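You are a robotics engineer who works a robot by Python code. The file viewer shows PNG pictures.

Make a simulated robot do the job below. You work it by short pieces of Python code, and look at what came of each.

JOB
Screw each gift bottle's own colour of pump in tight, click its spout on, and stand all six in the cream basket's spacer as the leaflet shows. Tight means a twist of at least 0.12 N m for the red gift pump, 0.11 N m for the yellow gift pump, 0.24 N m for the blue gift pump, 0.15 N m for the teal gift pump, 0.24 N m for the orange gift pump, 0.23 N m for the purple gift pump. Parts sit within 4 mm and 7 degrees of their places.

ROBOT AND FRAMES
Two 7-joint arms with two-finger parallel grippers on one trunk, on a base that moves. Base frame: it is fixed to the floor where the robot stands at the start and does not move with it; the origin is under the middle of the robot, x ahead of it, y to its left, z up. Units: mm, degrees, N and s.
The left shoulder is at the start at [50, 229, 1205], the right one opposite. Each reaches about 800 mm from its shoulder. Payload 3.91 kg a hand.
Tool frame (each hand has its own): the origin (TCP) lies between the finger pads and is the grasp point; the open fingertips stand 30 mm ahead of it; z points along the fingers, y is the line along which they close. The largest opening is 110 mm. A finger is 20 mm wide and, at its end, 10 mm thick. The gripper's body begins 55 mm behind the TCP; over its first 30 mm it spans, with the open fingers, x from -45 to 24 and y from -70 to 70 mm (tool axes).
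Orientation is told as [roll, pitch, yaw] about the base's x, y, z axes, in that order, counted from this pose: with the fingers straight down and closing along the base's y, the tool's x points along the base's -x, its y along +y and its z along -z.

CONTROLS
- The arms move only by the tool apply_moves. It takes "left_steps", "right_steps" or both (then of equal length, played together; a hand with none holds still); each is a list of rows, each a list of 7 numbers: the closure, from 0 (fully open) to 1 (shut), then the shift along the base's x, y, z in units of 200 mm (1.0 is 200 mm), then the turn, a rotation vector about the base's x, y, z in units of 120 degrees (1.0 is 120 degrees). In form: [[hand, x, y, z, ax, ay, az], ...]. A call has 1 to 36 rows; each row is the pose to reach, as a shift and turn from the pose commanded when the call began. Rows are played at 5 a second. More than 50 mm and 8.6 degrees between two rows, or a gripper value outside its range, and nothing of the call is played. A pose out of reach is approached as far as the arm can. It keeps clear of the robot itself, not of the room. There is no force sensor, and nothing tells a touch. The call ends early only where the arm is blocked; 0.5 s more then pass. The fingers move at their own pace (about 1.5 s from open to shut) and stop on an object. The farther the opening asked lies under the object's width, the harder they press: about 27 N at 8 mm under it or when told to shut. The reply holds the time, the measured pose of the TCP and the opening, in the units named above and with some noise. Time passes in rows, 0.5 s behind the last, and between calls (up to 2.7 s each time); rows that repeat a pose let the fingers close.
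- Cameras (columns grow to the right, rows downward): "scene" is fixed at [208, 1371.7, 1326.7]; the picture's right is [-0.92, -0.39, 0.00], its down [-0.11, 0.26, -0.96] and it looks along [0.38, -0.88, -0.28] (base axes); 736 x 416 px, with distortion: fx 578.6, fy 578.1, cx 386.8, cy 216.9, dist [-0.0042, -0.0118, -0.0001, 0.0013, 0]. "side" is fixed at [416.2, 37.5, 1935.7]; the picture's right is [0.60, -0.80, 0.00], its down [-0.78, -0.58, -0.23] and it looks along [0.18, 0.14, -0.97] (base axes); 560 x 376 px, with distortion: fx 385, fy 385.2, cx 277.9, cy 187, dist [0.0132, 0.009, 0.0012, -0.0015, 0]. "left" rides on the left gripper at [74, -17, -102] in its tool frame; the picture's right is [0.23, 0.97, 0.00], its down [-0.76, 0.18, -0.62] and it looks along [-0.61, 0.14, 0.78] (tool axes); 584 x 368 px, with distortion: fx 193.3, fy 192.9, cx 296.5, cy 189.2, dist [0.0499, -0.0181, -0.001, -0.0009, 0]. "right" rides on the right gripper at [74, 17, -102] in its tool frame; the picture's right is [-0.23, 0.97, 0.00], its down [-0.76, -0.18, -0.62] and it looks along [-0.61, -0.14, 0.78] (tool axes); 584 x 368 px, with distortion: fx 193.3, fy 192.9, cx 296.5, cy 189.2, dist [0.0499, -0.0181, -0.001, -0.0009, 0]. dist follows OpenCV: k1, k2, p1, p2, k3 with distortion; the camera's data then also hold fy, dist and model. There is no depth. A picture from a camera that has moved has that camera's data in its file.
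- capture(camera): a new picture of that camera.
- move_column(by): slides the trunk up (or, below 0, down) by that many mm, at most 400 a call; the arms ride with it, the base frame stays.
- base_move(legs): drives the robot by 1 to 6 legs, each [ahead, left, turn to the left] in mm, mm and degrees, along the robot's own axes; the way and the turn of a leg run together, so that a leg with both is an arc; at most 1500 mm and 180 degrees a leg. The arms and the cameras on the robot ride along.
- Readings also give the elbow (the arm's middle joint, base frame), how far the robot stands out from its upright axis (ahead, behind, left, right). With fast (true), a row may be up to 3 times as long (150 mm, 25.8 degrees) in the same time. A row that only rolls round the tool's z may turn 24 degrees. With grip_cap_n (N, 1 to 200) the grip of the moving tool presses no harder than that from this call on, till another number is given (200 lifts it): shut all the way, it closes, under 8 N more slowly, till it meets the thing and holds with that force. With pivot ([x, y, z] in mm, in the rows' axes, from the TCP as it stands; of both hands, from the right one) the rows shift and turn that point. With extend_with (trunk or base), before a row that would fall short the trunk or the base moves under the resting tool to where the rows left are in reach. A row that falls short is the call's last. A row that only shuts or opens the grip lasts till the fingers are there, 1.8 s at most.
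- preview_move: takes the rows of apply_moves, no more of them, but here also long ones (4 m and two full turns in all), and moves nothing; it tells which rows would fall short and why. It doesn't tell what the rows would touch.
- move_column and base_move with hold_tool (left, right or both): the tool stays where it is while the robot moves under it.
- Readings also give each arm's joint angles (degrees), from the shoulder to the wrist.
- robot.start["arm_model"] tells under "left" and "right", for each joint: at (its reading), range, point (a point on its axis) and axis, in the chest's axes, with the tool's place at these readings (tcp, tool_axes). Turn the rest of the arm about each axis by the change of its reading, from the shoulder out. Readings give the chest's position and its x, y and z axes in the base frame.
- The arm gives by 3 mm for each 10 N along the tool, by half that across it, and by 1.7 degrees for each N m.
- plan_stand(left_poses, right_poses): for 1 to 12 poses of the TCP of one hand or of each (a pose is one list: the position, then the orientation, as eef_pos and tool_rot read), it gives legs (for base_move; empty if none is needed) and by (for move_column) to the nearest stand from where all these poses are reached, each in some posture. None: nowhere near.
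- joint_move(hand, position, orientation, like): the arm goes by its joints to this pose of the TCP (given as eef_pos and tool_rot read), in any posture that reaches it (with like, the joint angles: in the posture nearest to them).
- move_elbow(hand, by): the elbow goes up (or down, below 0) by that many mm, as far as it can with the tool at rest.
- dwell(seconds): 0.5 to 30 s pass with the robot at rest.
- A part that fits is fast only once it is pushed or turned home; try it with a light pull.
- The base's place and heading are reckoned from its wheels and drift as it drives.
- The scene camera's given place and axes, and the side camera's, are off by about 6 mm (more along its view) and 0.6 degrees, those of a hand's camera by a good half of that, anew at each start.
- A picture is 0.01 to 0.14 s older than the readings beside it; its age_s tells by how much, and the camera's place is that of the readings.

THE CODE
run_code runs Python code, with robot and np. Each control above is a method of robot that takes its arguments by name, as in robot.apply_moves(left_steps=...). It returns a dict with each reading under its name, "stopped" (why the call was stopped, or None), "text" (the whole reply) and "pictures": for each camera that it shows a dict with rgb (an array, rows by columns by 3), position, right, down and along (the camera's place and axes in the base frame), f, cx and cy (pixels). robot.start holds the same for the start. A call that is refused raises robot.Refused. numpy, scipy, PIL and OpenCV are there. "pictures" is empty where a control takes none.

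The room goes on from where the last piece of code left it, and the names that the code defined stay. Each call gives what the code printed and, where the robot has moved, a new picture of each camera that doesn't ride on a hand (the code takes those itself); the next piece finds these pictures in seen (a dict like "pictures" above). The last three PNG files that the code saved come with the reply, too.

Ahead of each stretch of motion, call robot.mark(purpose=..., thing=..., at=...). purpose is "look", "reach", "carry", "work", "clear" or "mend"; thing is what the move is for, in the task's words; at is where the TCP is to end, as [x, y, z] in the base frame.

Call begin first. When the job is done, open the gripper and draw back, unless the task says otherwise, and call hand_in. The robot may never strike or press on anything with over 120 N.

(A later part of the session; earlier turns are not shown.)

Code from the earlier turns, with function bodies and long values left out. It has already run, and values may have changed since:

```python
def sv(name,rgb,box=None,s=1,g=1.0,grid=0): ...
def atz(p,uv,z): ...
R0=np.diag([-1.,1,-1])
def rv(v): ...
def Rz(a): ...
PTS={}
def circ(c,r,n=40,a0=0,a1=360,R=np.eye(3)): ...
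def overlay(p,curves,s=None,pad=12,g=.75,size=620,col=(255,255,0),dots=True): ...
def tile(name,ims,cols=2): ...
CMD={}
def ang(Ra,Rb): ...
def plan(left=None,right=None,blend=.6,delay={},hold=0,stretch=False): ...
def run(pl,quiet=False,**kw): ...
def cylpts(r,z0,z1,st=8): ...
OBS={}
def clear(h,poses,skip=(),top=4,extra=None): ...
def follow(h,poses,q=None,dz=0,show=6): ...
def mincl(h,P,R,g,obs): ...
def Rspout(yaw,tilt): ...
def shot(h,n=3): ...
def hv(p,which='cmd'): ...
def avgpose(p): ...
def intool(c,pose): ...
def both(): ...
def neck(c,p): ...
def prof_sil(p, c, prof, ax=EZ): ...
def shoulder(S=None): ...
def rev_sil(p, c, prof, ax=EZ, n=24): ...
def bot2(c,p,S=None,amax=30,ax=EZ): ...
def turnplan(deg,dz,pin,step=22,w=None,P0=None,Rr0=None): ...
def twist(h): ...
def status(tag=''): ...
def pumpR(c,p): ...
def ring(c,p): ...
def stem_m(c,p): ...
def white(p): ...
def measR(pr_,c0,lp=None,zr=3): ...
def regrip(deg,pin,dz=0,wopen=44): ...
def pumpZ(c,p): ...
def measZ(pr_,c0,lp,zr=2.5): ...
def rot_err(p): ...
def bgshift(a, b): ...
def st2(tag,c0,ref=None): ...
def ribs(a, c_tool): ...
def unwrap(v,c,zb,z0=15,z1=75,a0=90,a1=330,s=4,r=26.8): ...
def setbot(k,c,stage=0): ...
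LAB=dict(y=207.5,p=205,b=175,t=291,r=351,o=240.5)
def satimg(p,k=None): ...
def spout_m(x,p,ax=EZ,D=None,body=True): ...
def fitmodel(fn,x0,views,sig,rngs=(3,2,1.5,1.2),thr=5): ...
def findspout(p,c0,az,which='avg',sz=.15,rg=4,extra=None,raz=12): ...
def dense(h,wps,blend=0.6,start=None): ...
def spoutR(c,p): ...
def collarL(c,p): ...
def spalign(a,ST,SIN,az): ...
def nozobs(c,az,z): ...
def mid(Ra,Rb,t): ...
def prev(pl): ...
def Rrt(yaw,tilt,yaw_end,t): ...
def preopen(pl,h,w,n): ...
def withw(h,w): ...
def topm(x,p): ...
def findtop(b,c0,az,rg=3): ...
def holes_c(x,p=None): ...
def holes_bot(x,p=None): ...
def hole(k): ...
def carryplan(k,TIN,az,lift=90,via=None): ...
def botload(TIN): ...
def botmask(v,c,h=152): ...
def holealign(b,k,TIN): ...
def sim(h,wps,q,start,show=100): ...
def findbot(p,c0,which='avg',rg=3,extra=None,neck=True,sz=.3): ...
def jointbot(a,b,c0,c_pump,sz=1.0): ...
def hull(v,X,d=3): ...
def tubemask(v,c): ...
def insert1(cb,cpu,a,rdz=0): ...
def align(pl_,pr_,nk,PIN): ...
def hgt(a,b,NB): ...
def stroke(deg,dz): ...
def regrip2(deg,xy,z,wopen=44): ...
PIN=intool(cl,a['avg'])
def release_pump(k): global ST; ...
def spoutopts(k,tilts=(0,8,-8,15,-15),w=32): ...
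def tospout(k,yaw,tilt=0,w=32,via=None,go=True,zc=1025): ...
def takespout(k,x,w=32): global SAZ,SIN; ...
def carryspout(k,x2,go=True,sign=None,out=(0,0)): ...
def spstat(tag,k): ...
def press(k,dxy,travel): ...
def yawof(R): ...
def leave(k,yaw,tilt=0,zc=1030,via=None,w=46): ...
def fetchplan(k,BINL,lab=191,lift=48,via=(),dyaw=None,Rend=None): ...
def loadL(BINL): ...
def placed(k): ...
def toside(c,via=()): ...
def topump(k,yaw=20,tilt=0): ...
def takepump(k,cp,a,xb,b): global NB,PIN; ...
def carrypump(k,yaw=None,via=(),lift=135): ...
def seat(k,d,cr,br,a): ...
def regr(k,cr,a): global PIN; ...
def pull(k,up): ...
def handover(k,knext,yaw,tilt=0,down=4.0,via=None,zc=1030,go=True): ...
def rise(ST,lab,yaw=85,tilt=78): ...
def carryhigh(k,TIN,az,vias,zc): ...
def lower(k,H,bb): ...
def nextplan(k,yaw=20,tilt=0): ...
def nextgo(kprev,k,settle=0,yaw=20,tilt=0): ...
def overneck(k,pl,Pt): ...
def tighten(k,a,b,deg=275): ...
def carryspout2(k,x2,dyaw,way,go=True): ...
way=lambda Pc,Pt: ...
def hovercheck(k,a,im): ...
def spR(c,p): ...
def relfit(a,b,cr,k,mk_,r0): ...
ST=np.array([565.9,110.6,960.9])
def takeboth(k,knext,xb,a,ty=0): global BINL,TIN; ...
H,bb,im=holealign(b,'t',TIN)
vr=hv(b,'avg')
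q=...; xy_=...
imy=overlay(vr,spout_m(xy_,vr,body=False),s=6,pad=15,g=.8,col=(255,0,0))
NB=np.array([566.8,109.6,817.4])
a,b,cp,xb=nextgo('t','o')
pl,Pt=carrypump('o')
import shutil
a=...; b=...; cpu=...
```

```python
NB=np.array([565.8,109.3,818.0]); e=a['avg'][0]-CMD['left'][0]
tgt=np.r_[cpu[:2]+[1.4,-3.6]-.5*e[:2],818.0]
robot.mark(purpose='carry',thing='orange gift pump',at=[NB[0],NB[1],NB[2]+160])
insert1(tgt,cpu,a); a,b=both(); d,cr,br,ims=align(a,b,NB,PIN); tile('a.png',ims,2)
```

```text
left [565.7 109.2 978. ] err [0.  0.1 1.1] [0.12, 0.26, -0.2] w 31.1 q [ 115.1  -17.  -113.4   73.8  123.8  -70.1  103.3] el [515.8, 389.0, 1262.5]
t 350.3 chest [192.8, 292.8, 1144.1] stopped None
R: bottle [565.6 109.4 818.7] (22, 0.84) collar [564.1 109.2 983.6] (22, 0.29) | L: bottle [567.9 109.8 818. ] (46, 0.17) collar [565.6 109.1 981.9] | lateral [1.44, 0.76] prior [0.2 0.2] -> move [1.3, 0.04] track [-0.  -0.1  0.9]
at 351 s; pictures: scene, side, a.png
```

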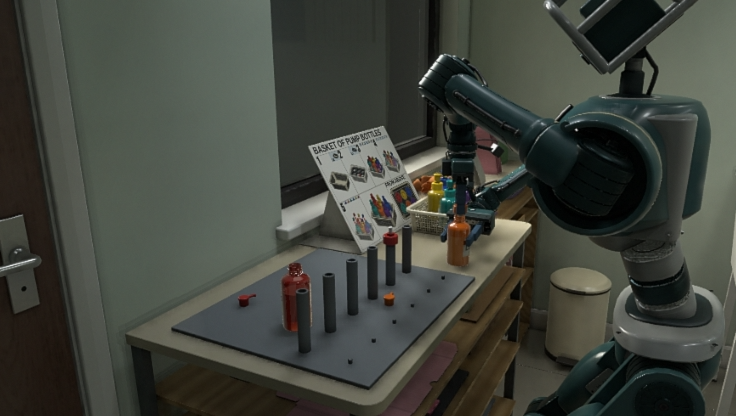

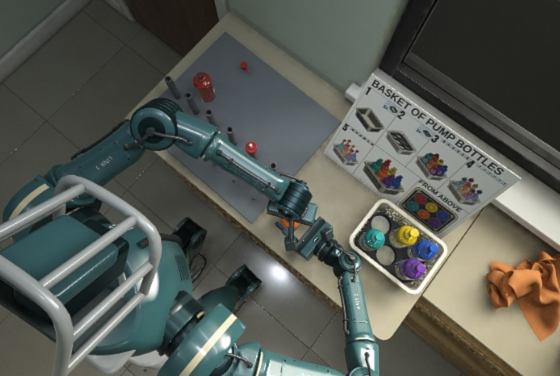

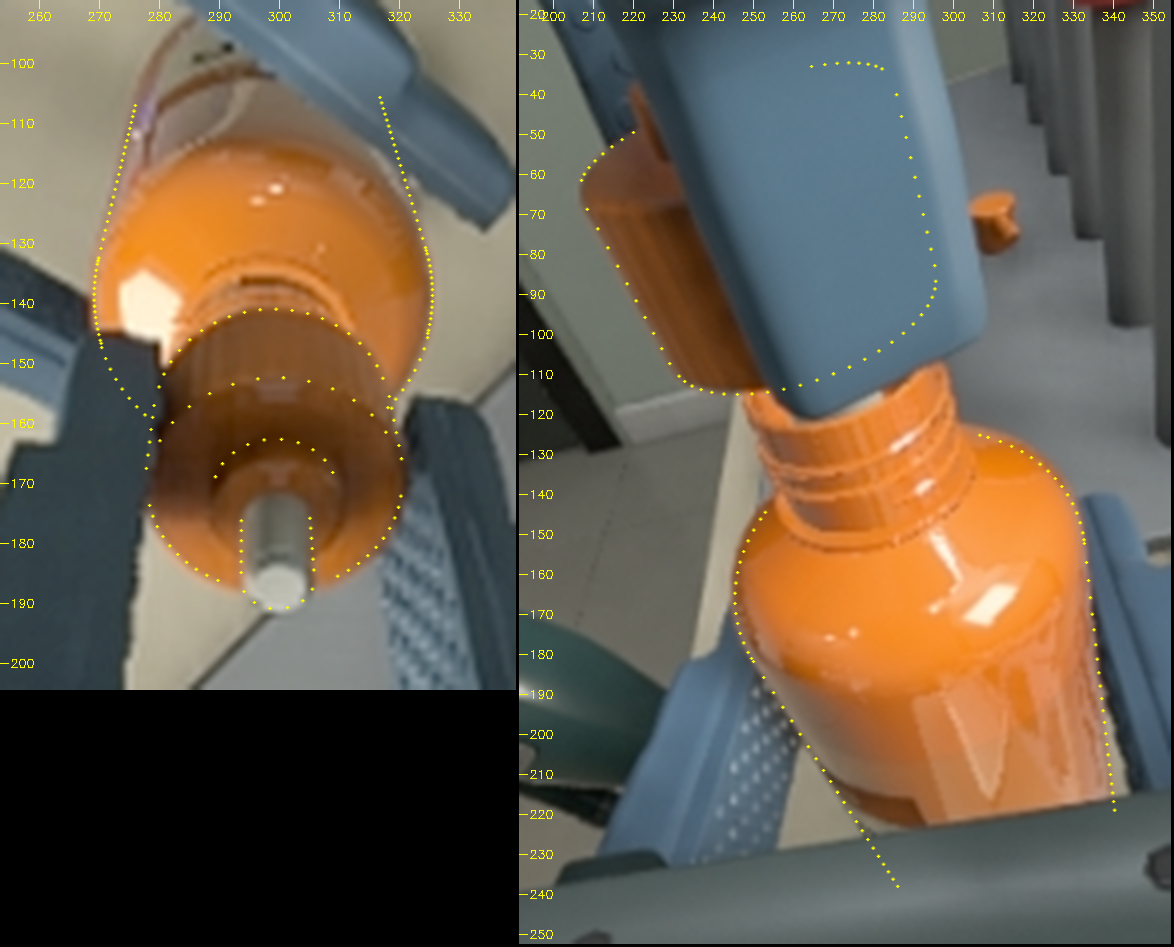

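```python
a,b,cr,im=seat('o',d,cr,br,a); ims=[im]
h=cr[2]-NB[2]
if 146.5<h<149.8:
    robot.mark(purpose='work',thing='orange gift pump',at=(CMD['left'][0]+[0,0,-2.8]).tolist())
    a,b,cr,im=stroke(262,-2.7); ims.append(im)
tile('a.png',ims,2)
```

```text
stem by left [567.4 109.2 965.7] by right [565.62, 109.3, 966.94] (22, 0.17) height 148.9 | L [ 0.5 -0.1  2.9] [0.2, 0.21, -0.1] | R [-0.9  0.6 -0.3] [-0.16, 0.16, 0.05] J7 103.9 w 31.1 52.3
dz -18.17381637399751
stem by left [566.5 108.5 962.9] by right [566.35, 109.28, 964.07] (51, 0.21) height 146.1 | L [-0.4 -0.8  2.8] [-0.1, 0.21, 0.14] | R [-0.5 -0.1  0.1] [-0.11, 0.21, -0.12] J7 -151.8 w 31.1 52.3
at 358 s; pictures: scene, side, a.png
```

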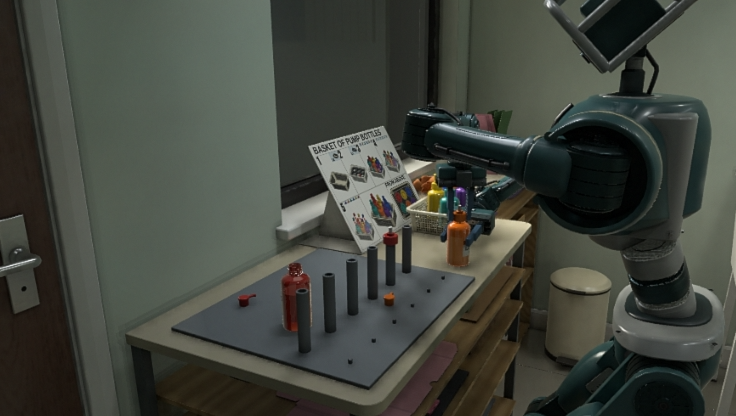

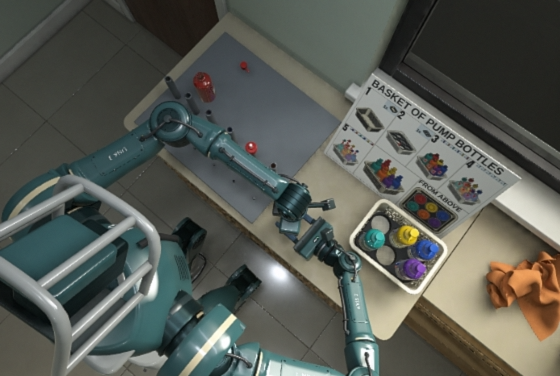

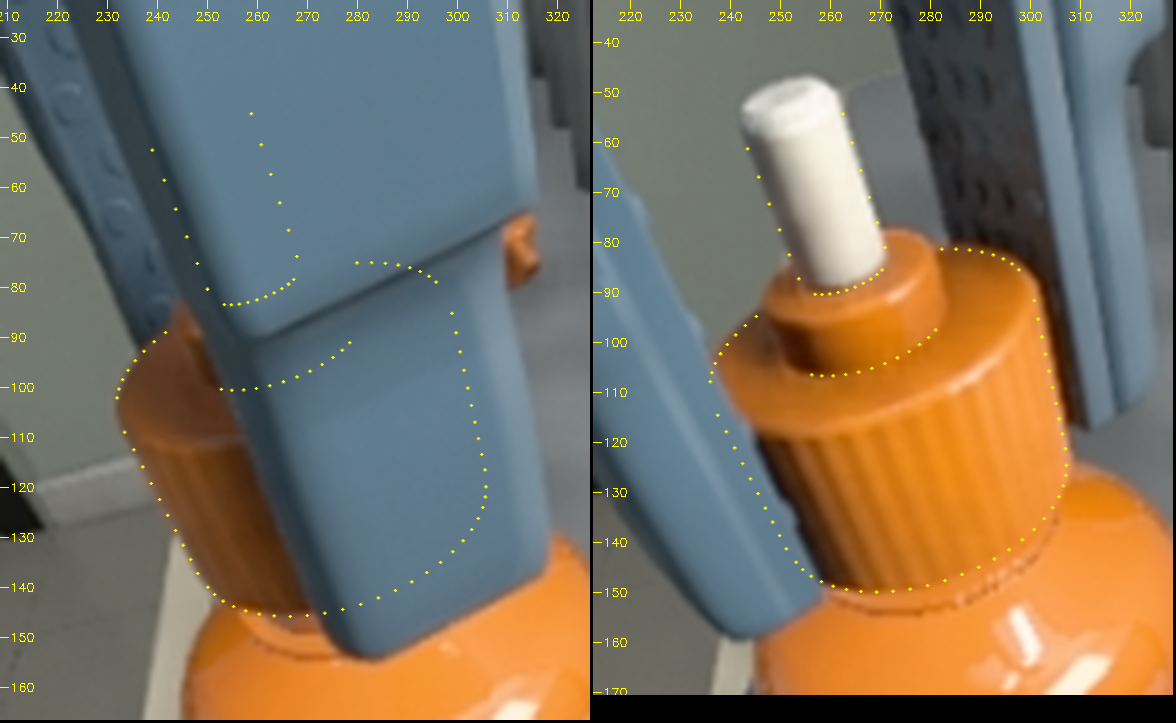

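```python
NB[0]=566.3
a,b,cr=regr('o',cr,a)
if np.hypot(*PIN[:2])<1.8 and -5<PIN[2]<-2: a,b,cr=tighten('o',a,b,285)
```

```text
pump [566.3 109.4 963.6] (63, 0.19) PIN [-0.5  0.2 -3.3]
stem by left [566.3 109.4 963.6] by right [565.7, 109.3, 963.87] (39, 0.14) height 145.9 | L [-0.1 -0.2  0.1] [0.3, 0.17, 0.17] | R [-0.6  0.3 -0.4] [-0.18, -0.07, -0.1] J7 142.1 w 31.0 52.3
stem by left [567.  108.9 960.5] by right [565.67, 109.29, 961.41] (37, 0.38) height 143.4 | L [ 0.5 -0.7 -0.5] [0.01, 0.18, 1.06] | R [-1.2  0.3 -0.3] [-0.08, -0.13, -1.08] J7 -136.0 w 31.0 52.1
twist L 0.52 R -0.57 N m
at 368 s; pictures: scene, side, a.png, b.png
```

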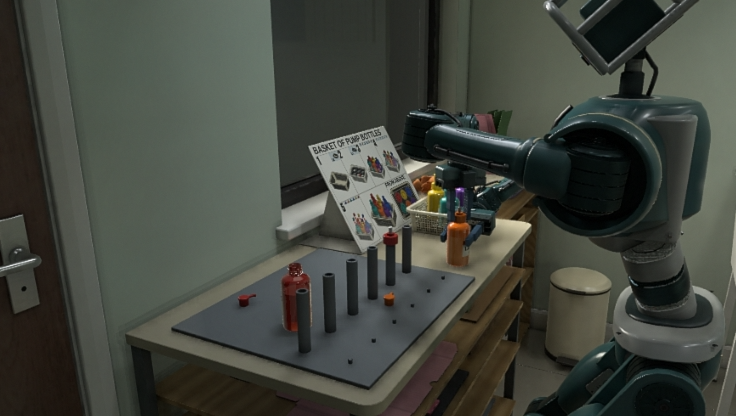

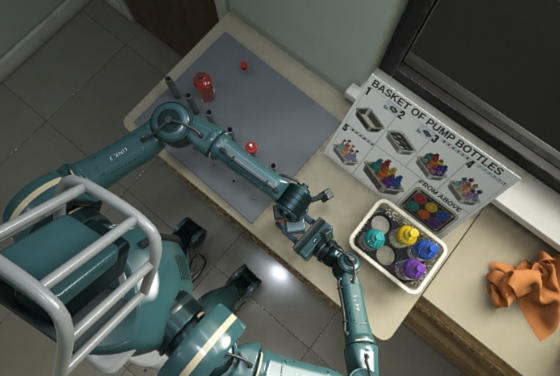

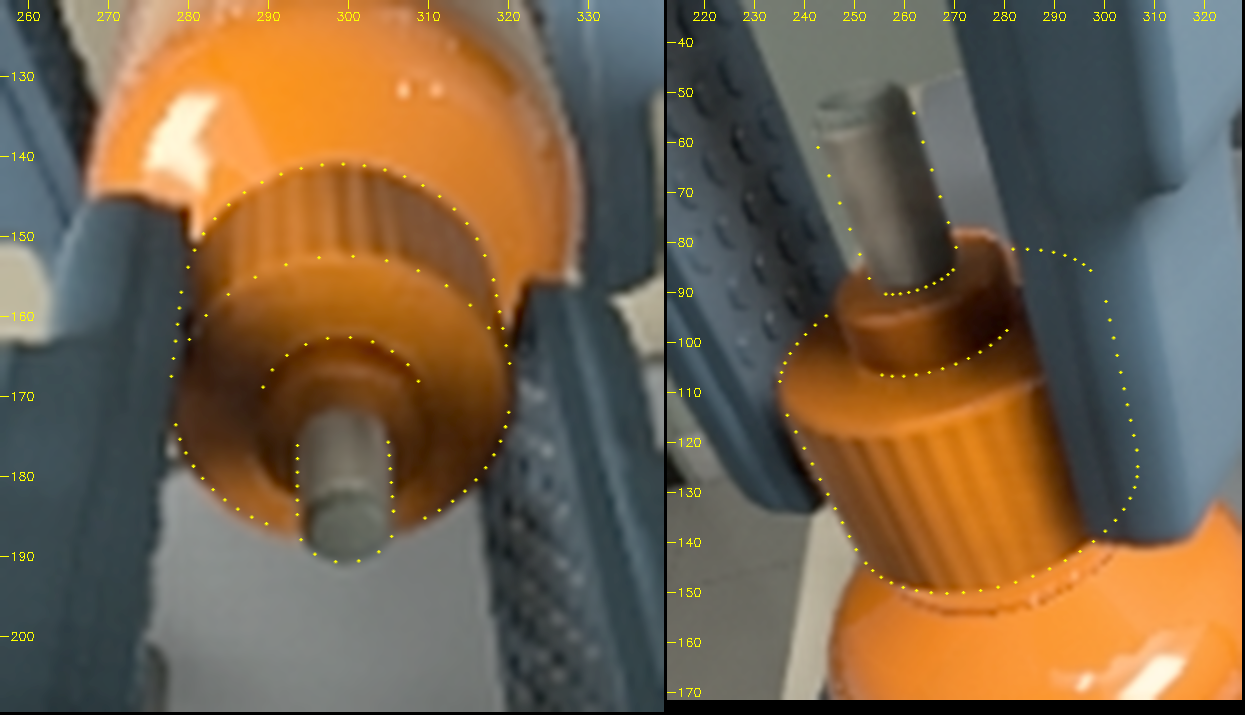

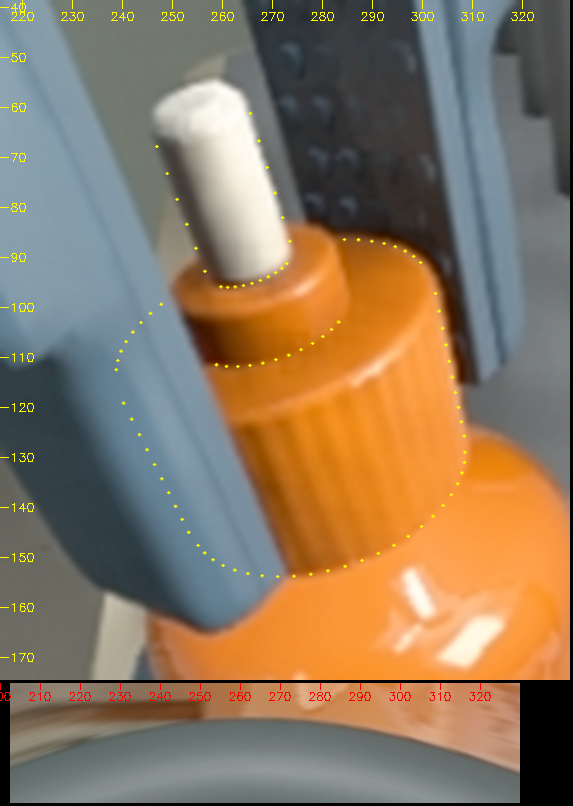

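```python
im,uw,a,b=release_pump('o'); print(rot_err(a),rot_err(b),'yaw',yawof(CMD['left'][1]))
ST[2]=961.2
tile('a.png',[im,unwrap(hv(b,'avg'),ST,NB[2],a0=200,a1=330)],1)
obs={k:v for k,v in OBS.items() if k!='sp_o'}
def Rlean(yaw,tilt,side=0): return Rz(yaw)@rv([side,0,0])@rv([0,-tilt,0])@R0
for tilt in(0,8,-8,15,-15,22,-22):
    print(tilt,[(yaw,)+mincl('left',PTS['sp_o']-[0,0,7]-Rspout(yaw,tilt)[:,2]*22,Rspout(yaw,tilt),30,obs) for yaw in(-258,-246,-234,-102,-90,-78,-66,-54)])
print(OBS['hold_b'],OBS['hold_p'])
```

```text
stem by left [566.3 108.8 960.6] by right [566.14, 109.3, 961.62] (58, 0.27) height 143.6 | L [-0.1 -0.8 -0.4] [0.14, 0.13, 0.06] | R [-0.8  1.  -0.4] [-0.09, -0.02, -0.09] J7 -137.1 w 42.0 52.1
left sees [565.9 109.5 961.7] (82, 0.31)
ST [566.  109.4 961.7]
[0.1 0.1 0.1] [-0.1 -0.  -0.1] yaw 133.00000000000009
0 [(-258, -7.9, 'hold_b', 'body'), (-246, -0.8, 'hold_b', 'body'), (-234, 5.2, 'hold_b', 'body'), (-102, -8.8, 'hold_b', 'body'), (-90, -7.8, 'hold_b', 'body'), (-78, -7.9, 'hold_b', 'body'), (-66, -0.8, 'hold_b', 'body'), (-54, -7.1, 'hold_b', 'body')]
8 [(-258, -7.0, 'hold_b', 'body'), (-246, -7.9, 'hold_b', 'body'), (-234, -7.2, 'hold_b', 'body'), (-102, -9.6, 'hold_b', 'body'), (-90, -5.6, 'hold_b', 'body'), (-78, 2.5, 'hold_b', 'body'), (-66, 0.6, 'hold_b', 'body'), (-54, -3.3, 'hold_b', 'body')]
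-8 [(-258, 2.5, 'hold_b', 'body'), (-246, 7.4, 'hold_p', 'body'), (-234, 13.6, 'hold_p', 'body'), (-102, -7.7, 'hold_b', 'body'), (-90, -7.9, 'hold_b', 'body'), (-78, -7.0, 'hold_b', 'body'), (-66, -7.9, 'hold_b', 'body'), (-54, -7.2, 'hold_b', 'body')]
15 [(-258, -8.6, 'hold_b', 'body'), (-246, -8.4, 'hold_b', 'finger'), (-234, -7.8, 'hold_b', 'body'), (-102, -5.9, 'hold_b', 'body'), (-90, 1.4, 'hold_p', 'body'), (-78, -1.7, 'hold_p', 'body'), (-66, 5.2, 'hold_b', 'body'), (-54, 7.1, 'hold_b', 'body')]
-15 [(-258, -1.7, 'hold_p', 'body'), (-246, 7.4, 'hold_p', 'body'), (-234, 13.6, 'hold_p', 'body'), (-102, -9.3, 'hold_b', 'body'), (-90, -6.8, 'hold_b', 'body'), (-78, -8.6, 'hold_b', 'body'), (-66, -8.4, 'hold_b', 'finger'), (-54, -7.8, 'hold_b', 'body')]
22 [(-258, -9.8, 'pump_r', 'cam'), (-246, -8.4, 'hold_b', 'finger'), (-234, -9.4, 'hold_b', 'finger'), (-102, -2.4, 'hold_p', 'body'), (-90, -7.9, 'hold_p', 'body'), (-78, -1.9, 'hold_p', 'body'), (-66, 7.4, 'hold_p', 'body'), (-54, 13.6, 'hold_p', 'body')]
-22 [(-258, -1.9, 'hold_p', 'body'), (-246, 7.4, 'hold_p', 'body'), (-234, 13.6, 'hold_p', 'body'), (-102, -9.6, 'hold_b', 'body'), (-90, -7.7, 'hold_b', 'body'), (-78, -7.6, 'hold_b', 'body'), (-66, -8.4, 'hold_b', 'finger'), (-54, -9.4, 'hold_b', 'finger')]
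[(np.float64(665.3948009508418), np.float64(390.32968698598444), 10.5, np.float64(936.3707639437206))] [(np.float64(671.2765576594849), np.float64(470.11135291017854), 10.5, np.float64(936.5113756232861))]
at 370 s; pictures: scene, side, a.png
```

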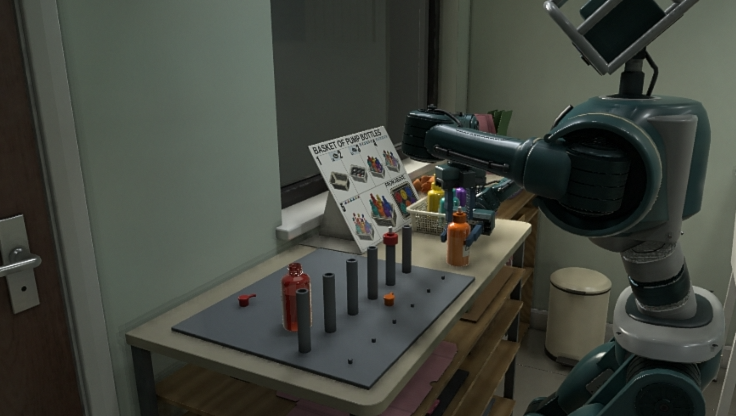

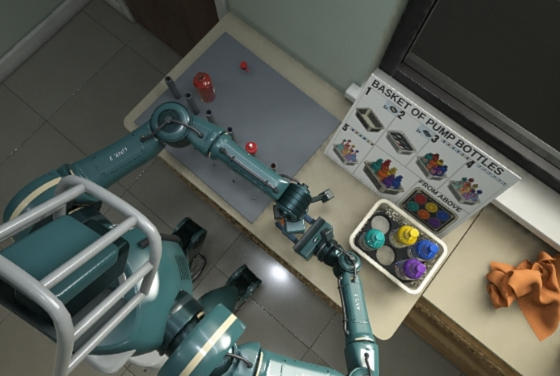

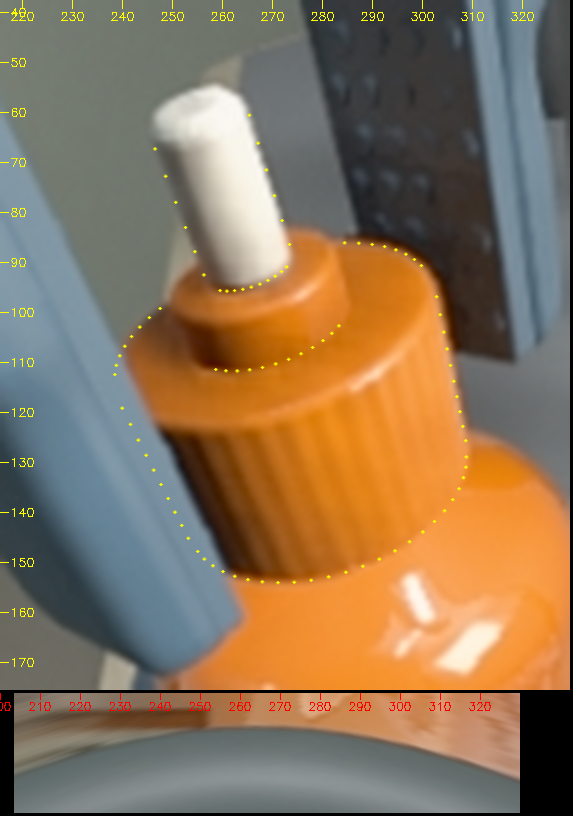

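```python
print([j['range'] for j in robot.start['arm_model']['left']['joints']] if 'joints' in robot.start['arm_model']['left'] else robot.start['arm_model']['left'].keys())
for yaw,tilt in((-235,-10),(-233,-10)):
    pl,Ps=tospout('o',yaw,tilt,w=30,go=False,zc=1018); follow('left',pl['left'],show=4)
    print([(k,mincl('left',Ps,Rspout(yaw,tilt),30,{k:OBS[k]})) for k in('hold_b','hold_p','pump_r','hold_r')])
```

```text
dict_keys(['at', 'range', 'point', 'axis', 'slides', 'tcp', 'tool_axes'])
left clearance [('sp_o', (11.1, 'finger', 12)), ('bot_o', (13.2, 'finger', 0)), ('hold_p', (13.4, 'body', 12)), ('hold_b', (17.4, 'finger', 12)), ('table', (28.5, 'finger', 12))]
left clearance [('table', (2.5, 'finger', 0)), ('sp_o', (4.0, 'finger', 0)), ('hold_p', (13.2, 'body', 0)), ('hold_b', (17.4, 'finger', 0)), ('pump_r', (33.8, 'cam', 0))]
hand-hand (24.4, 0)
15 rows: every row is in reach
  0 [567. 109. 961.] [  96.  -13.  -95.   74.   97.  -86. -137.] 0.0 elbow [ 548.  409. 1172.]
  4 [ 581.  191. 1010.] [ 102.    4.  -93.   92.  100.  -86. -138.] 0.0 elbow [ 562.  498. 1208.]
  8 [ 612.  368. 1016.] [ 101.   39.  -91.  114.   97.  -84. -155.] 0.0 elbow [ 518.  681. 1192.]
  12 [619. 411. 914.] [  90.   47.  -99.  117.   83.  -73. -161.] 0.0 elbow [ 497.  717. 1142.]
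  14 [619. 411. 885.] [  89.   47. -103.  116.   80.  -69. -160.] 0.0 elbow [ 499.  713. 1136.]
[('hold_b', (17.4, 'hold_b', 'finger')), ('hold_p', (13.2, 'hold_p', 'body')), ('pump_r', (33.8, 'pump_r', 'cam')), ('hold_r', (44.2, 'hold_r', 'cam'))]
left clearance [('sp_o', (11.1, 'finger', 12)), ('bot_o', (13.2, 'finger', 0)), ('hold_p', (14.2, 'body', 12)), ('hold_b', (18.2, 'finger', 9)), ('table', (28.5, 'finger', 12))]
left clearance [('table', (2.5, 'finger', 0)), ('sp_o', (4.0, 'finger', 0)), ('hold_p', (13.9, 'body', 0)), ('hold_b', (18.2, 'finger', 0)), ('pump_r', (35.8, 'cam', 0))]
hand-hand (24.4, 0)
15 rows: every row is in reach
  0 [567. 109. 961.] [  96.  -13.  -95.   74.   97.  -86. -137.] 0.0 elbow [ 548.  409. 1172.]
  4 [ 581.  191. 1010.] [ 102.    4.  -93.   92.  100.  -86. -137.] 0.0 elbow [ 562.  498. 1208.]
  8 [ 612.  368. 1016.] [ 102.   39.  -92.  114.   97.  -84. -153.] 0.0 elbow [ 518.  681. 1194.]
  12 [619. 410. 914.] [  91.   47.  -99.  117.   83.  -73. -158.] 0.0 elbow [ 497.  716. 1144.]
  14 [619. 410. 885.] [  90.   46. -103.  116.   80.  -69. -158.] 0.0 elbow [ 500.  713. 1137.]
[('hold_b', (18.2, 'hold_b', 'finger')), ('hold_p', (13.9, 'hold_p', 'body')), ('pump_r', (35.8, 'pump_r', 'cam')), ('hold_r', (45.4, 'hold_r', 'cam'))]
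at 371 s; pictures: scene, side
```

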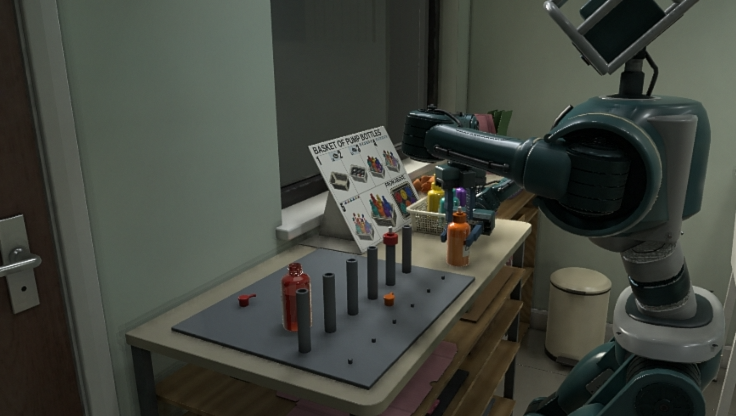

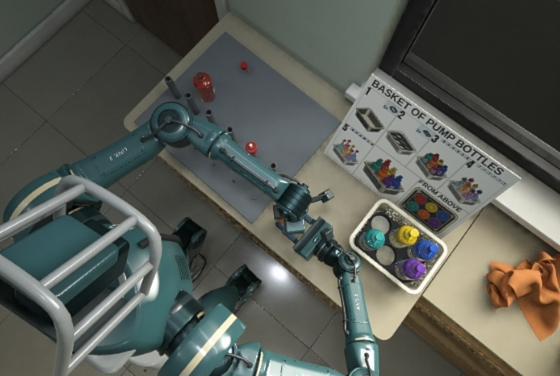

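```python
print(robot.start['arm_model']['left']['range'])
vl=hv(a,'avg'); P_,R_=a['avg']
for uv in((157,205),(447,248),(114,258),(480,298)):
    o=R_.T@(vl['position']-P_); dd=R_.T@(atz(vl,uv,900)-vl['position']); dd/=np.linalg.norm(dd)
    if dd[2]<0 and dd[0]>0: dd=-dd
    print(uv,[ (o+dd*(xx-o[0])/dd[0]).round(1) for xx in(20,24)])
```

```text
[[-66.0, 170.0], [-23.0, 147.0], [-147.0, 147.0], [2.0, 144.0], [-164.0, 164.0], [-115.0, 115.0], [-172.0, 172.0]]
(157, 205) [array([ 20. , -55.5, -54.8]), array([ 24. , -52.9, -58.3])]
(447, 248) [array([ 20. ,  58.5, -54.5]), array([ 24. ,  52.8, -58. ])]
(114, 258) [array([ 20. , -55.4, -74.6]), array([ 24. , -52.8, -76.7])]
(480, 298) [array([ 20. ,  57.3, -74.4]), array([ 24. ,  51.7, -76.5])]
at 371 s; pictures: none, as the robot has not moved
```

```python
x,a=tospout('o',-233.5,-10,w=30,zc=1018); sv('b.png',a['rgb'],s=2,g=.8);
```

```text
left clearance [('sp_o', (11.1, 'finger', 12)), ('bot_o', (13.2, 'finger', 0)), ('hold_p', (14.0, 'body', 12)), ('hold_b', (18.0, 'finger', 9)), ('table', (28.5, 'finger', 12))]
left clearance [('table', (2.5, 'finger', 0)), ('sp_o', (4.0, 'finger', 0)), ('hold_p', (13.7, 'body', 0)), ('hold_b', (18.0, 'finger', 0)), ('pump_r', (35.3, 'cam', 0))]
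hand-hand (24.4, 0)
15 rows: every row is in reach
left [617.8 410.2 884.1] err [-1.5 -0.3 -1. ] [0.06, -0.08, -0.08] w 30.1 q [  84.9   46.6  -98.9  115.5   77.6  -70.9 -158.9] el [495.6, 711.5, 1128.0]
t 375.5 chest [191.4, 291.4, 1151.0] stopped None
[620.6 407.7 844.4 -80.4] (78, 0.25) BA [621.6 407.4 844.4] track [-0.3 -1.2 -0.4]
at 376 s; pictures: scene, side, a.png, b.png
```

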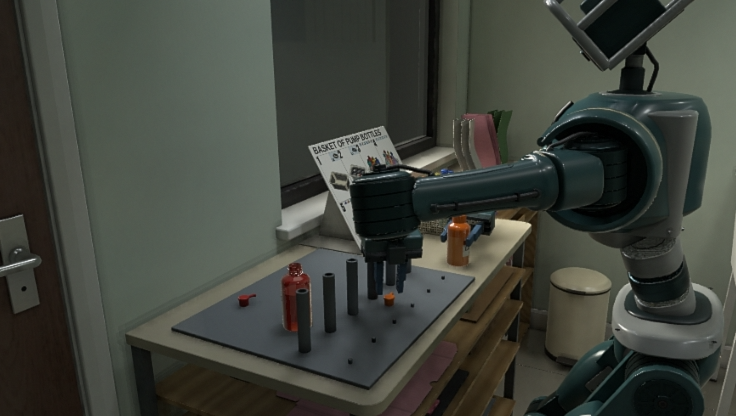

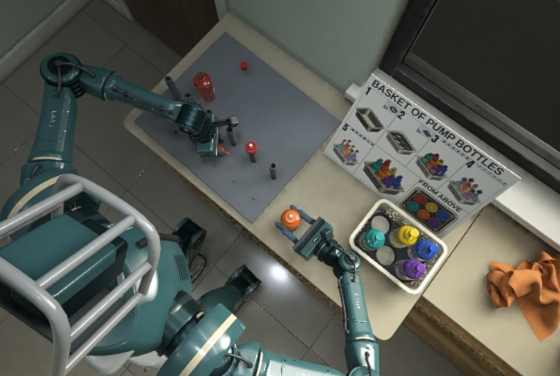

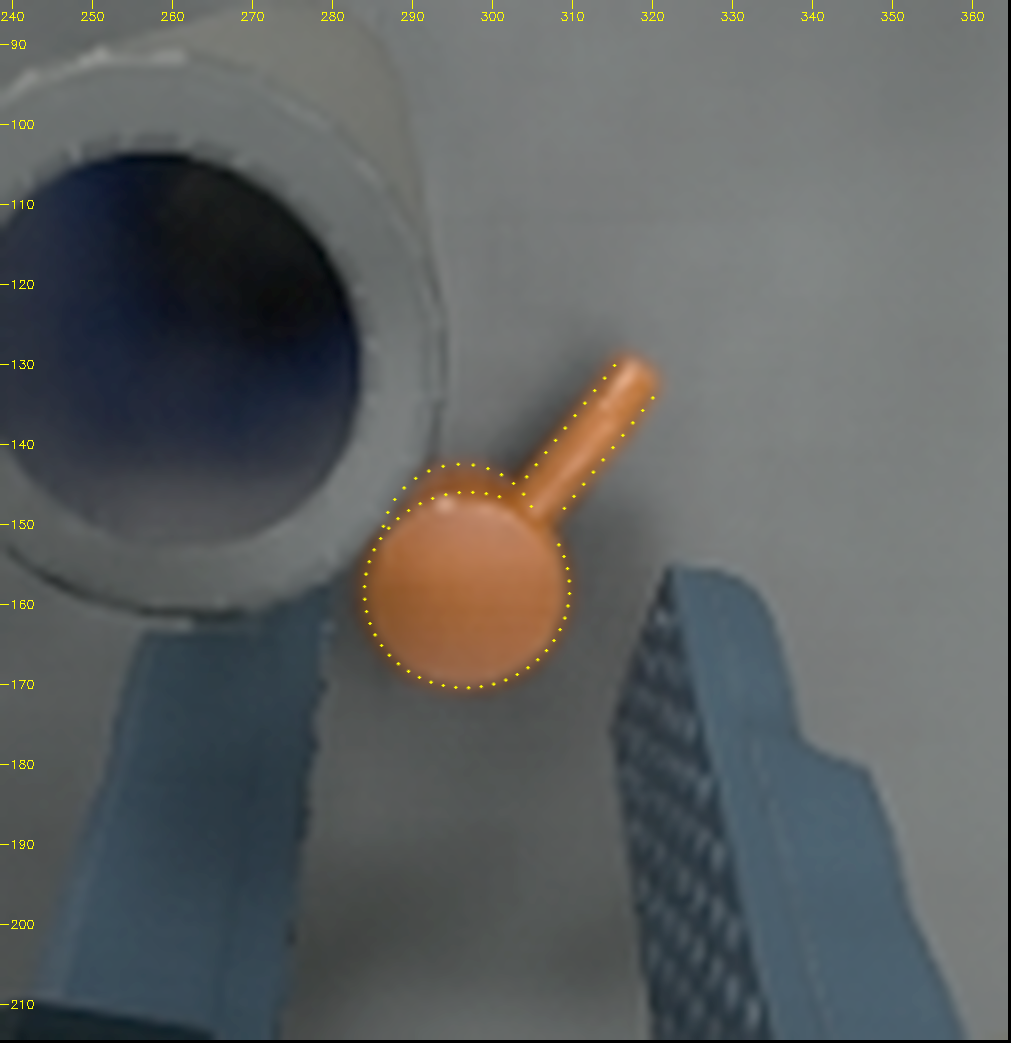

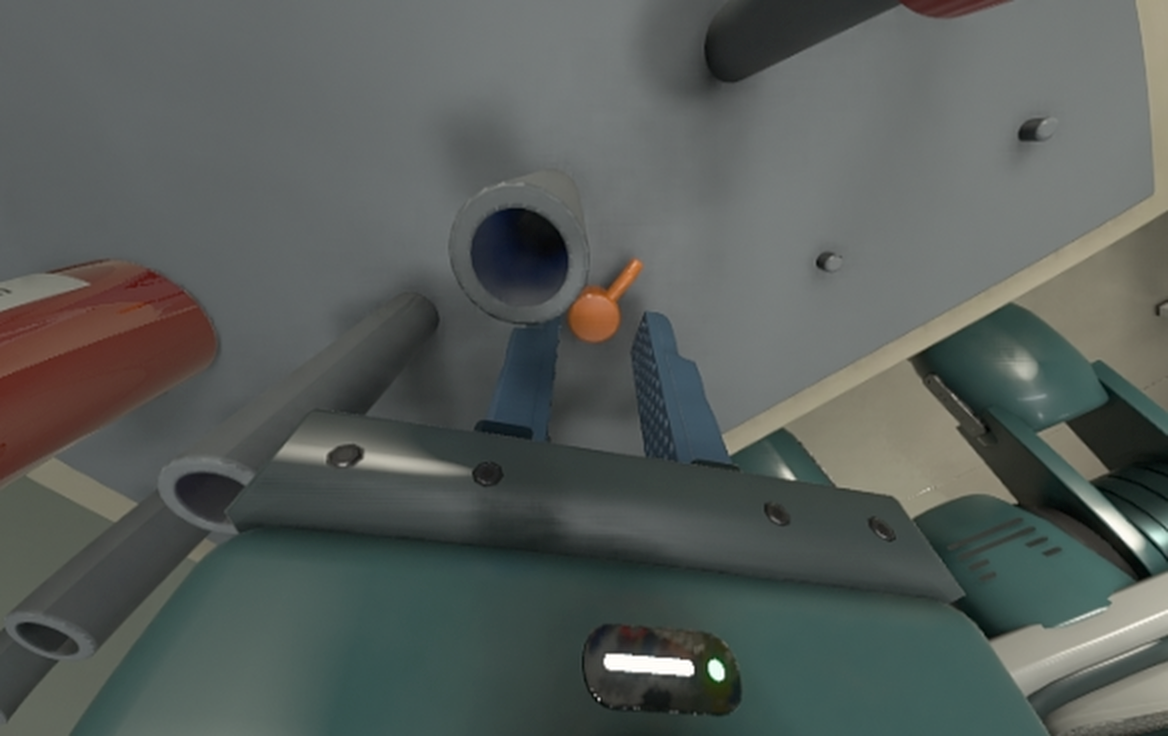

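```python
e=a['avg'][0]-CMD['left'][0]
c=np.r_[.8*x[:2]+.2*PTS['sp_o'][:2],844.4]; R=CMD['left'][1]; Ps=c-[0,0,5.6]-R[:,2]*22-np.r_[.6*e[:2],0]
print(Ps,[(k,mincl('left',Ps,R,30,{k:OBS[k]})) for k in('hold_b','hold_p')]); clear('left',[(Ps,R,29)])
pl=plan(left=[(Ps+[0,0,14],None,30,14),(Ps,None,29,10)]); pl['left'].append((Ps,R,8)); run(pl)
a=shot('left'); a['avg']=avgpose(a); vl=hv(a,'avg')
mh=hull(vl,[circ([665.4,390.3,z],12) for z in(936.5,826)])
x2,q,vl=findspout(a,c,x[3],sz=.2,rg=1.6,raz=0,extra=mh); SIN=intool(x2,a['avg']); SAZ=a['avg'][1].T@Rz(x2[3])@np.array([1.,0,0]); print(x2,q,'SIN',SIN,'prior',intool(c,a['avg']))
tile('a.png',[overlay(vl,spout_m(x2,vl),s=8,pad=35,g=.7)],1)
```

```text
[618.7 411.4 860.5] [('hold_b', (19.1, 'hold_b', 'finger')), ('hold_p', (13.6, 'hold_p', 'body'))]
left clearance [('sp_o', (3.4, 'finger', 0)), ('table', (3.9, 'finger', 0)), ('hold_p', (13.6, 'body', 0)), ('hold_b', (19.1, 'finger', 0))]
left [619.3 410.5 859.9] err [ 0.6 -0.9 -0.6] [0.16, 0.12, -0.0] w 18.8 q [  82.2   46.2 -100.2  114.    74.9  -68.7 -159.2] el [498.6, 713.1, 1112.5]
t 380.6 chest [191.4, 291.4, 1151.0] stopped None
[621.8 405.8 844.4 -80.3] (14, 0.15) SIN [ 1.7  1.  16.2] prior [-0.3  0.7 15.9]
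at 381 s; pictures: scene, side, a.png
```

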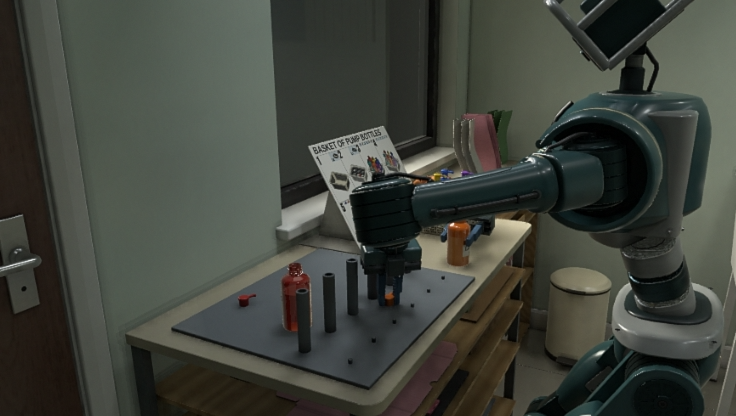

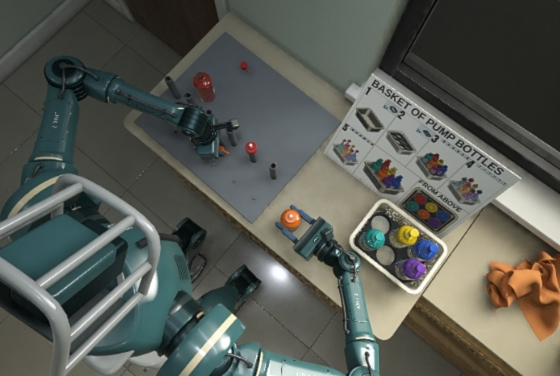

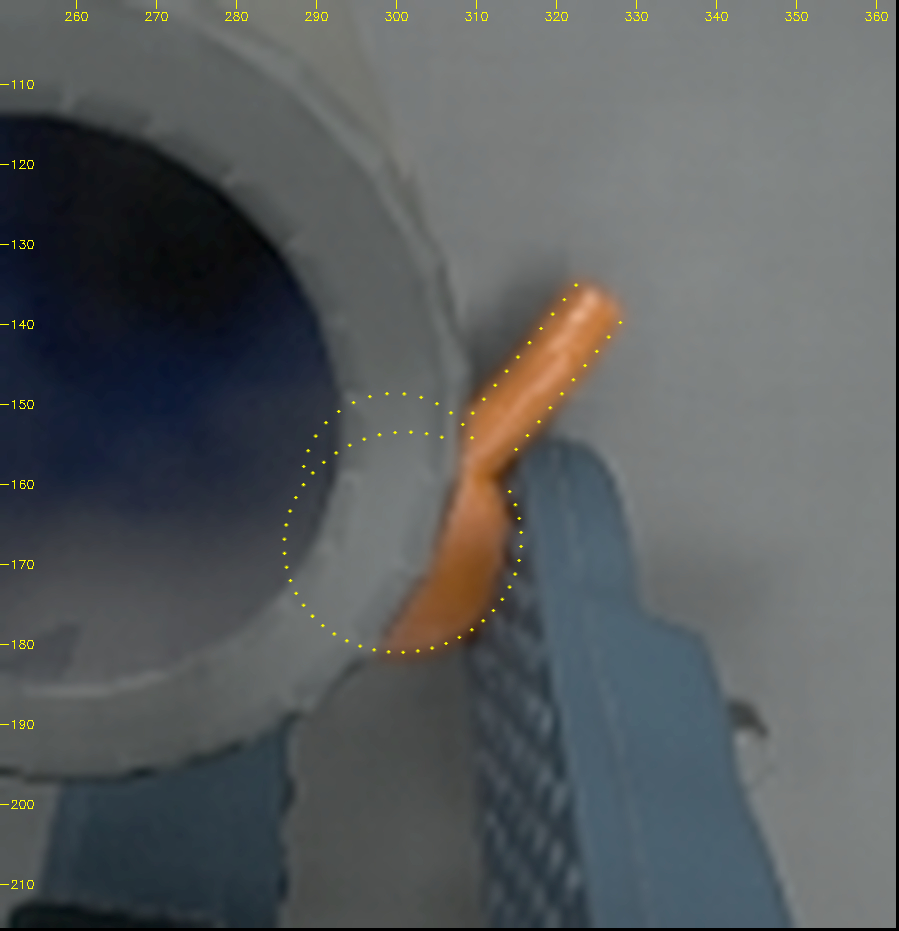

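```python
SIN=np.array([1.0,.7,16.1]); OBS.pop('sp_o')
way=lambda Pc,Pt:[(Pc+[0,0,30],0,22),(Pc+[-5,0,75],0,36),(Pc+[-18,-18,150],.08,38),(np.r_[(.6*Pc+.4*Pt)[:2]+[-12,0],1022],.42,44),(np.r_[(.25*Pc+.75*Pt)[:2]+[-5,0],1022],.75,44)]
dy=(LAB['o']-x2[3])%360; pl=carryspout2('o',x2,dy,way,go=False); follow('left',pl['left'],show=4);
```

```text
turn 269.79974286725366
left clearance [('bot_o', (4.5, 'load', 39)), ('hold_p', (13.6, 'body', 0)), ('hold_b', (20.3, 'body', 0)), ('pump_r', (38.1, 'cam', 0)), ('hold_r', (49.1, 'cam', 0))]
hand-hand (59.9, 39)
40 rows: every row is in reach
  0 [619. 411. 863.] [  83.   46. -102.  114.   75.  -68. -159.] 0.0 elbow [ 499.  712. 1122.]
  4 [608. 404. 968.] [  97.   47.  -98.  120.   88.  -77. -146.] 0.0 elbow [ 498.  714. 1177.]
  8 [ 598.  372. 1013.] [ 103.   38.  -95.  120.   91.  -85. -107.] 0.0 elbow [ 520.  675. 1210.]
  12 [ 593.  336. 1017.] [107.  27. -98. 115.  94. -87. -70.] 0.0 elbow [ 539.  623. 1232.]
  16 [ 588.  300. 1021.] [ 111.   17. -102.  106.  102.  -87.  -38.] 0.0 elbow [ 546.  570. 1258.]
  20 [ 584.  263. 1022.] [ 114.    8. -106.   97.  111.  -86.  -10.] 0.0 elbow [ 545.  522. 1272.]
  24 [ 581.  226. 1022.] [ 114.    1. -107.   87.  119.  -86.   18.] 0.0 elbow [ 543.  485. 1272.]
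  28 [ 577.  188. 1022.] [ 112.   -4. -106.   80.  123.  -85.   48.] 0.0 elbow [ 543.  460. 1262.]
  32 [ 573.  152. 1020.] [ 110.   -7. -105.   75.  124.  -82.   79.] 0.0 elbow [ 542.  442. 1252.]
  36 [ 570.  117. 1017.] [ 109.  -10. -103.   73.  123.  -77.  111.] 0.0 elbow [ 540.  426. 1246.]
  39 [ 569.  111. 1001.] [ 106.  -10. -102.   73.  118.  -76.  118.] 0.0 elbow [ 544.  424. 1230.]
at 383 s; pictures: scene, side
```

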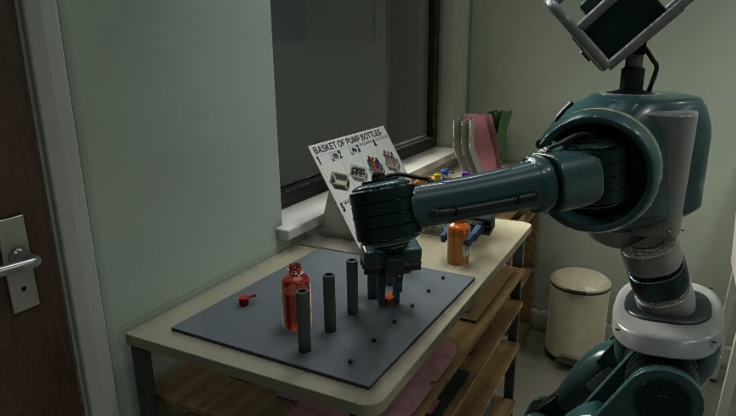

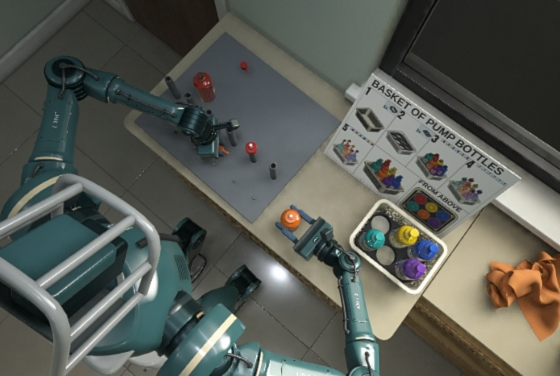

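```python
Pc,Rc,_=CMD['left']; Rt=Rz(dy)@Rc; Pt=ST+[0,0,25]-Rt@SIN
W=[(Pc+[0,0,28],0,22),(Pc+[-2,0,48],0,36),(Pc+[-10,-4,110],.06,40),(Pc+[-18,-22,150],.13,40),(np.r_[(.6*Pc+.4*Pt)[:2]+[-12,0],1022],.42,44),(np.r_[(.25*Pc+.75*Pt)[:2]+[-5,0],1022],.72,44),(Pt+[0,0,14],.95,44),(Pt,1,14)]
pl=plan(left=[(p,Rz(dy*f)@Rc,None,v,8.42) for p,f,v in W],blend=.5)
pp=[tuple(CMD['left'])]+pl['left']; print(len(pl['left']),max(ang(p[1],q[1]) for p,q in zip(pp,pp[1:])),max(np.linalg.norm(p[0]-q[0]) for p,q in zip(pp,pp[1:])))
ld=np.vstack([SIN+cylpts(11,0,18),SIN+np.linspace(0,30,8)[:,None]*SAZ]); clear('left',pl['left'],skip=('table',),extra=ld,top=5); clear('left',pl['left'][2:12],skip=('table',),extra=ld,top=3)
if len(pl['left'])<=36 and max(ang(p[1],q[1]) for p,q in zip(pp,pp[1:]))<8.59:
    robot.mark(purpose='carry',thing='orange spout',at=(Pt-[0,0,19]).tolist()); run(pl)
    a=shot('left'); a['avg']=avgpose(a); xs0=a['avg'][0]+a['avg'][1]@SIN
    xs1,q,vl=findspout(a,xs0,LAB['o'],sz=.15,rg=1.6,raz=0); print('spout',xs1,q,intool(xs1,a['avg']))
    d,im=spalign(a,ST,SIN,LAB['o']); print('track',a['avg'][0]-CMD['left'][0]); b,cr=hovercheck('o',a,im)
```

```text
36 8.420000000000037 32.14546270809757
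left clearance [('bot_o', (5.2, 'load', 35)), ('hold_p', (13.6, 'body', 0)), ('hold_b', (20.3, 'body', 0)), ('pump_r', (38.7, 'cam', 0)), ('hold_r', (50.0, 'cam', 0))]
left clearance [('hold_b', (23.5, 'finger', 0)), ('hold_p', (35.4, 'body', 0)), ('pump_r', (55.9, 'finger', 9))]
left [ 568.7  109.4 1002.8] err [-0.8 -1.7  0.9] [-0.02, -0.14, 0.12] w 18.5 q [103.9  -9.8 -99.1  72.6 115.2 -78.4 119.2] el [544.4, 424.7, 1217.7]
t 390.4 chest [192.4, 291.2, 1148.9] stopped None
spout [566.6 107.8 986.9 188.5] (36, 0.24) [ 0.8  0.1 16.1]
stem [566.7 109.  961.2] (33, 0.13) spout [566.  108.2 986.9 189.5] offset [0.74, 0.8, -25.69]
track [-0.  -1.2  0.7]
right sees stem [566.4 109.4 961.7] (60, 0.27) R track [-0.7  1.1 -0.4]
at 392 s; pictures: scene, side, a.png
```

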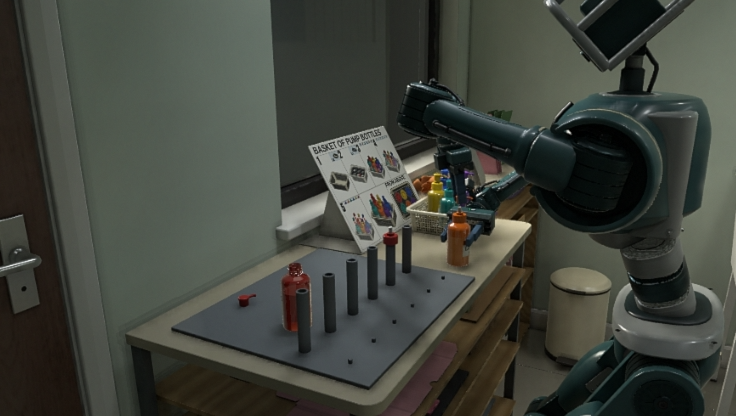

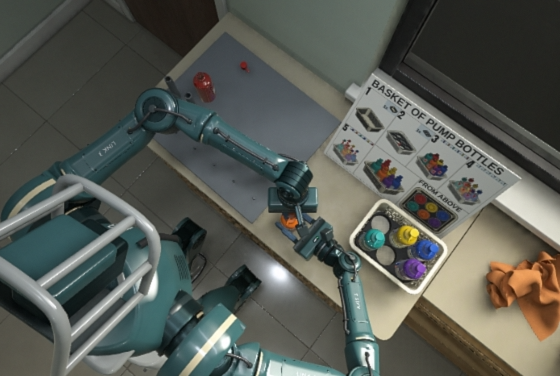

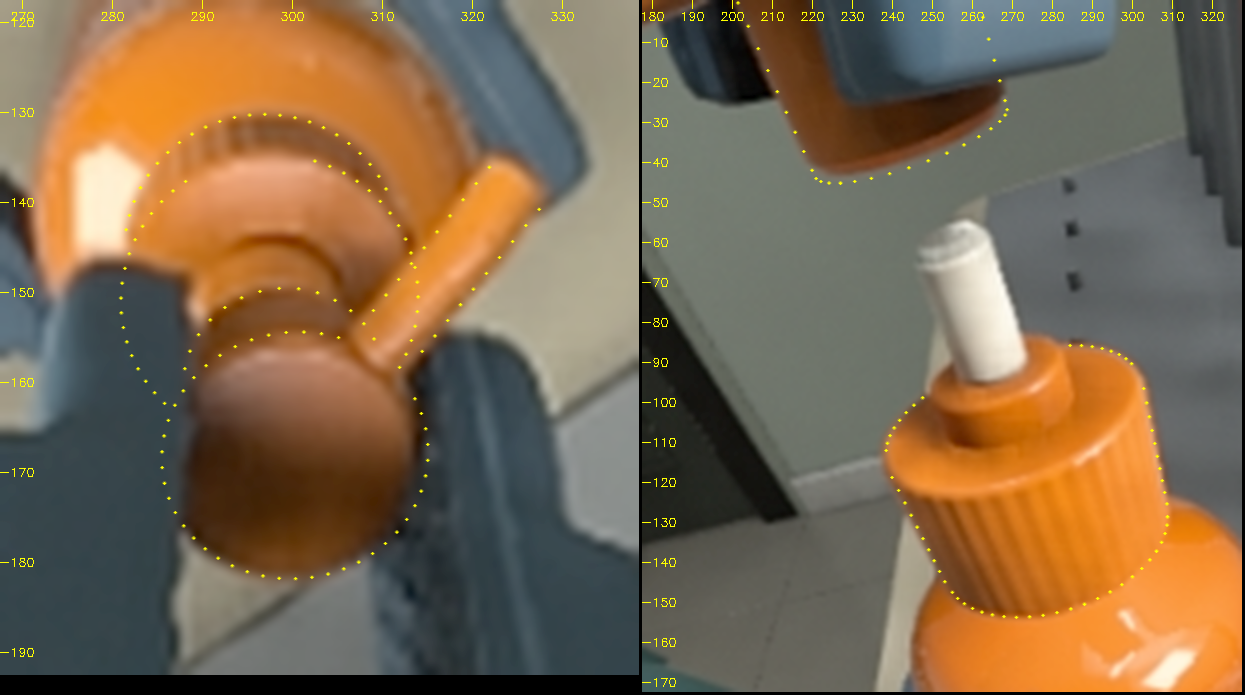

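```python
SIN=np.array([.9,.3,16.1])
ims,a,b,cr=press('o',(0.55,1.0),25.6); tile('a.png',[ims[0],sv(None,b['rgb'],(215,30,325,160),6,.7)],2)
```

```text
home spout top [566.4 110.3 968. ] stem top [566.3 109.4 961.6] (51, 0.26) above stem 6.4 L [-0.5  0.2  7.4] R [-0.7  1.  -0.5] w 18.5
at 395 s; pictures: scene, side, a.png
```

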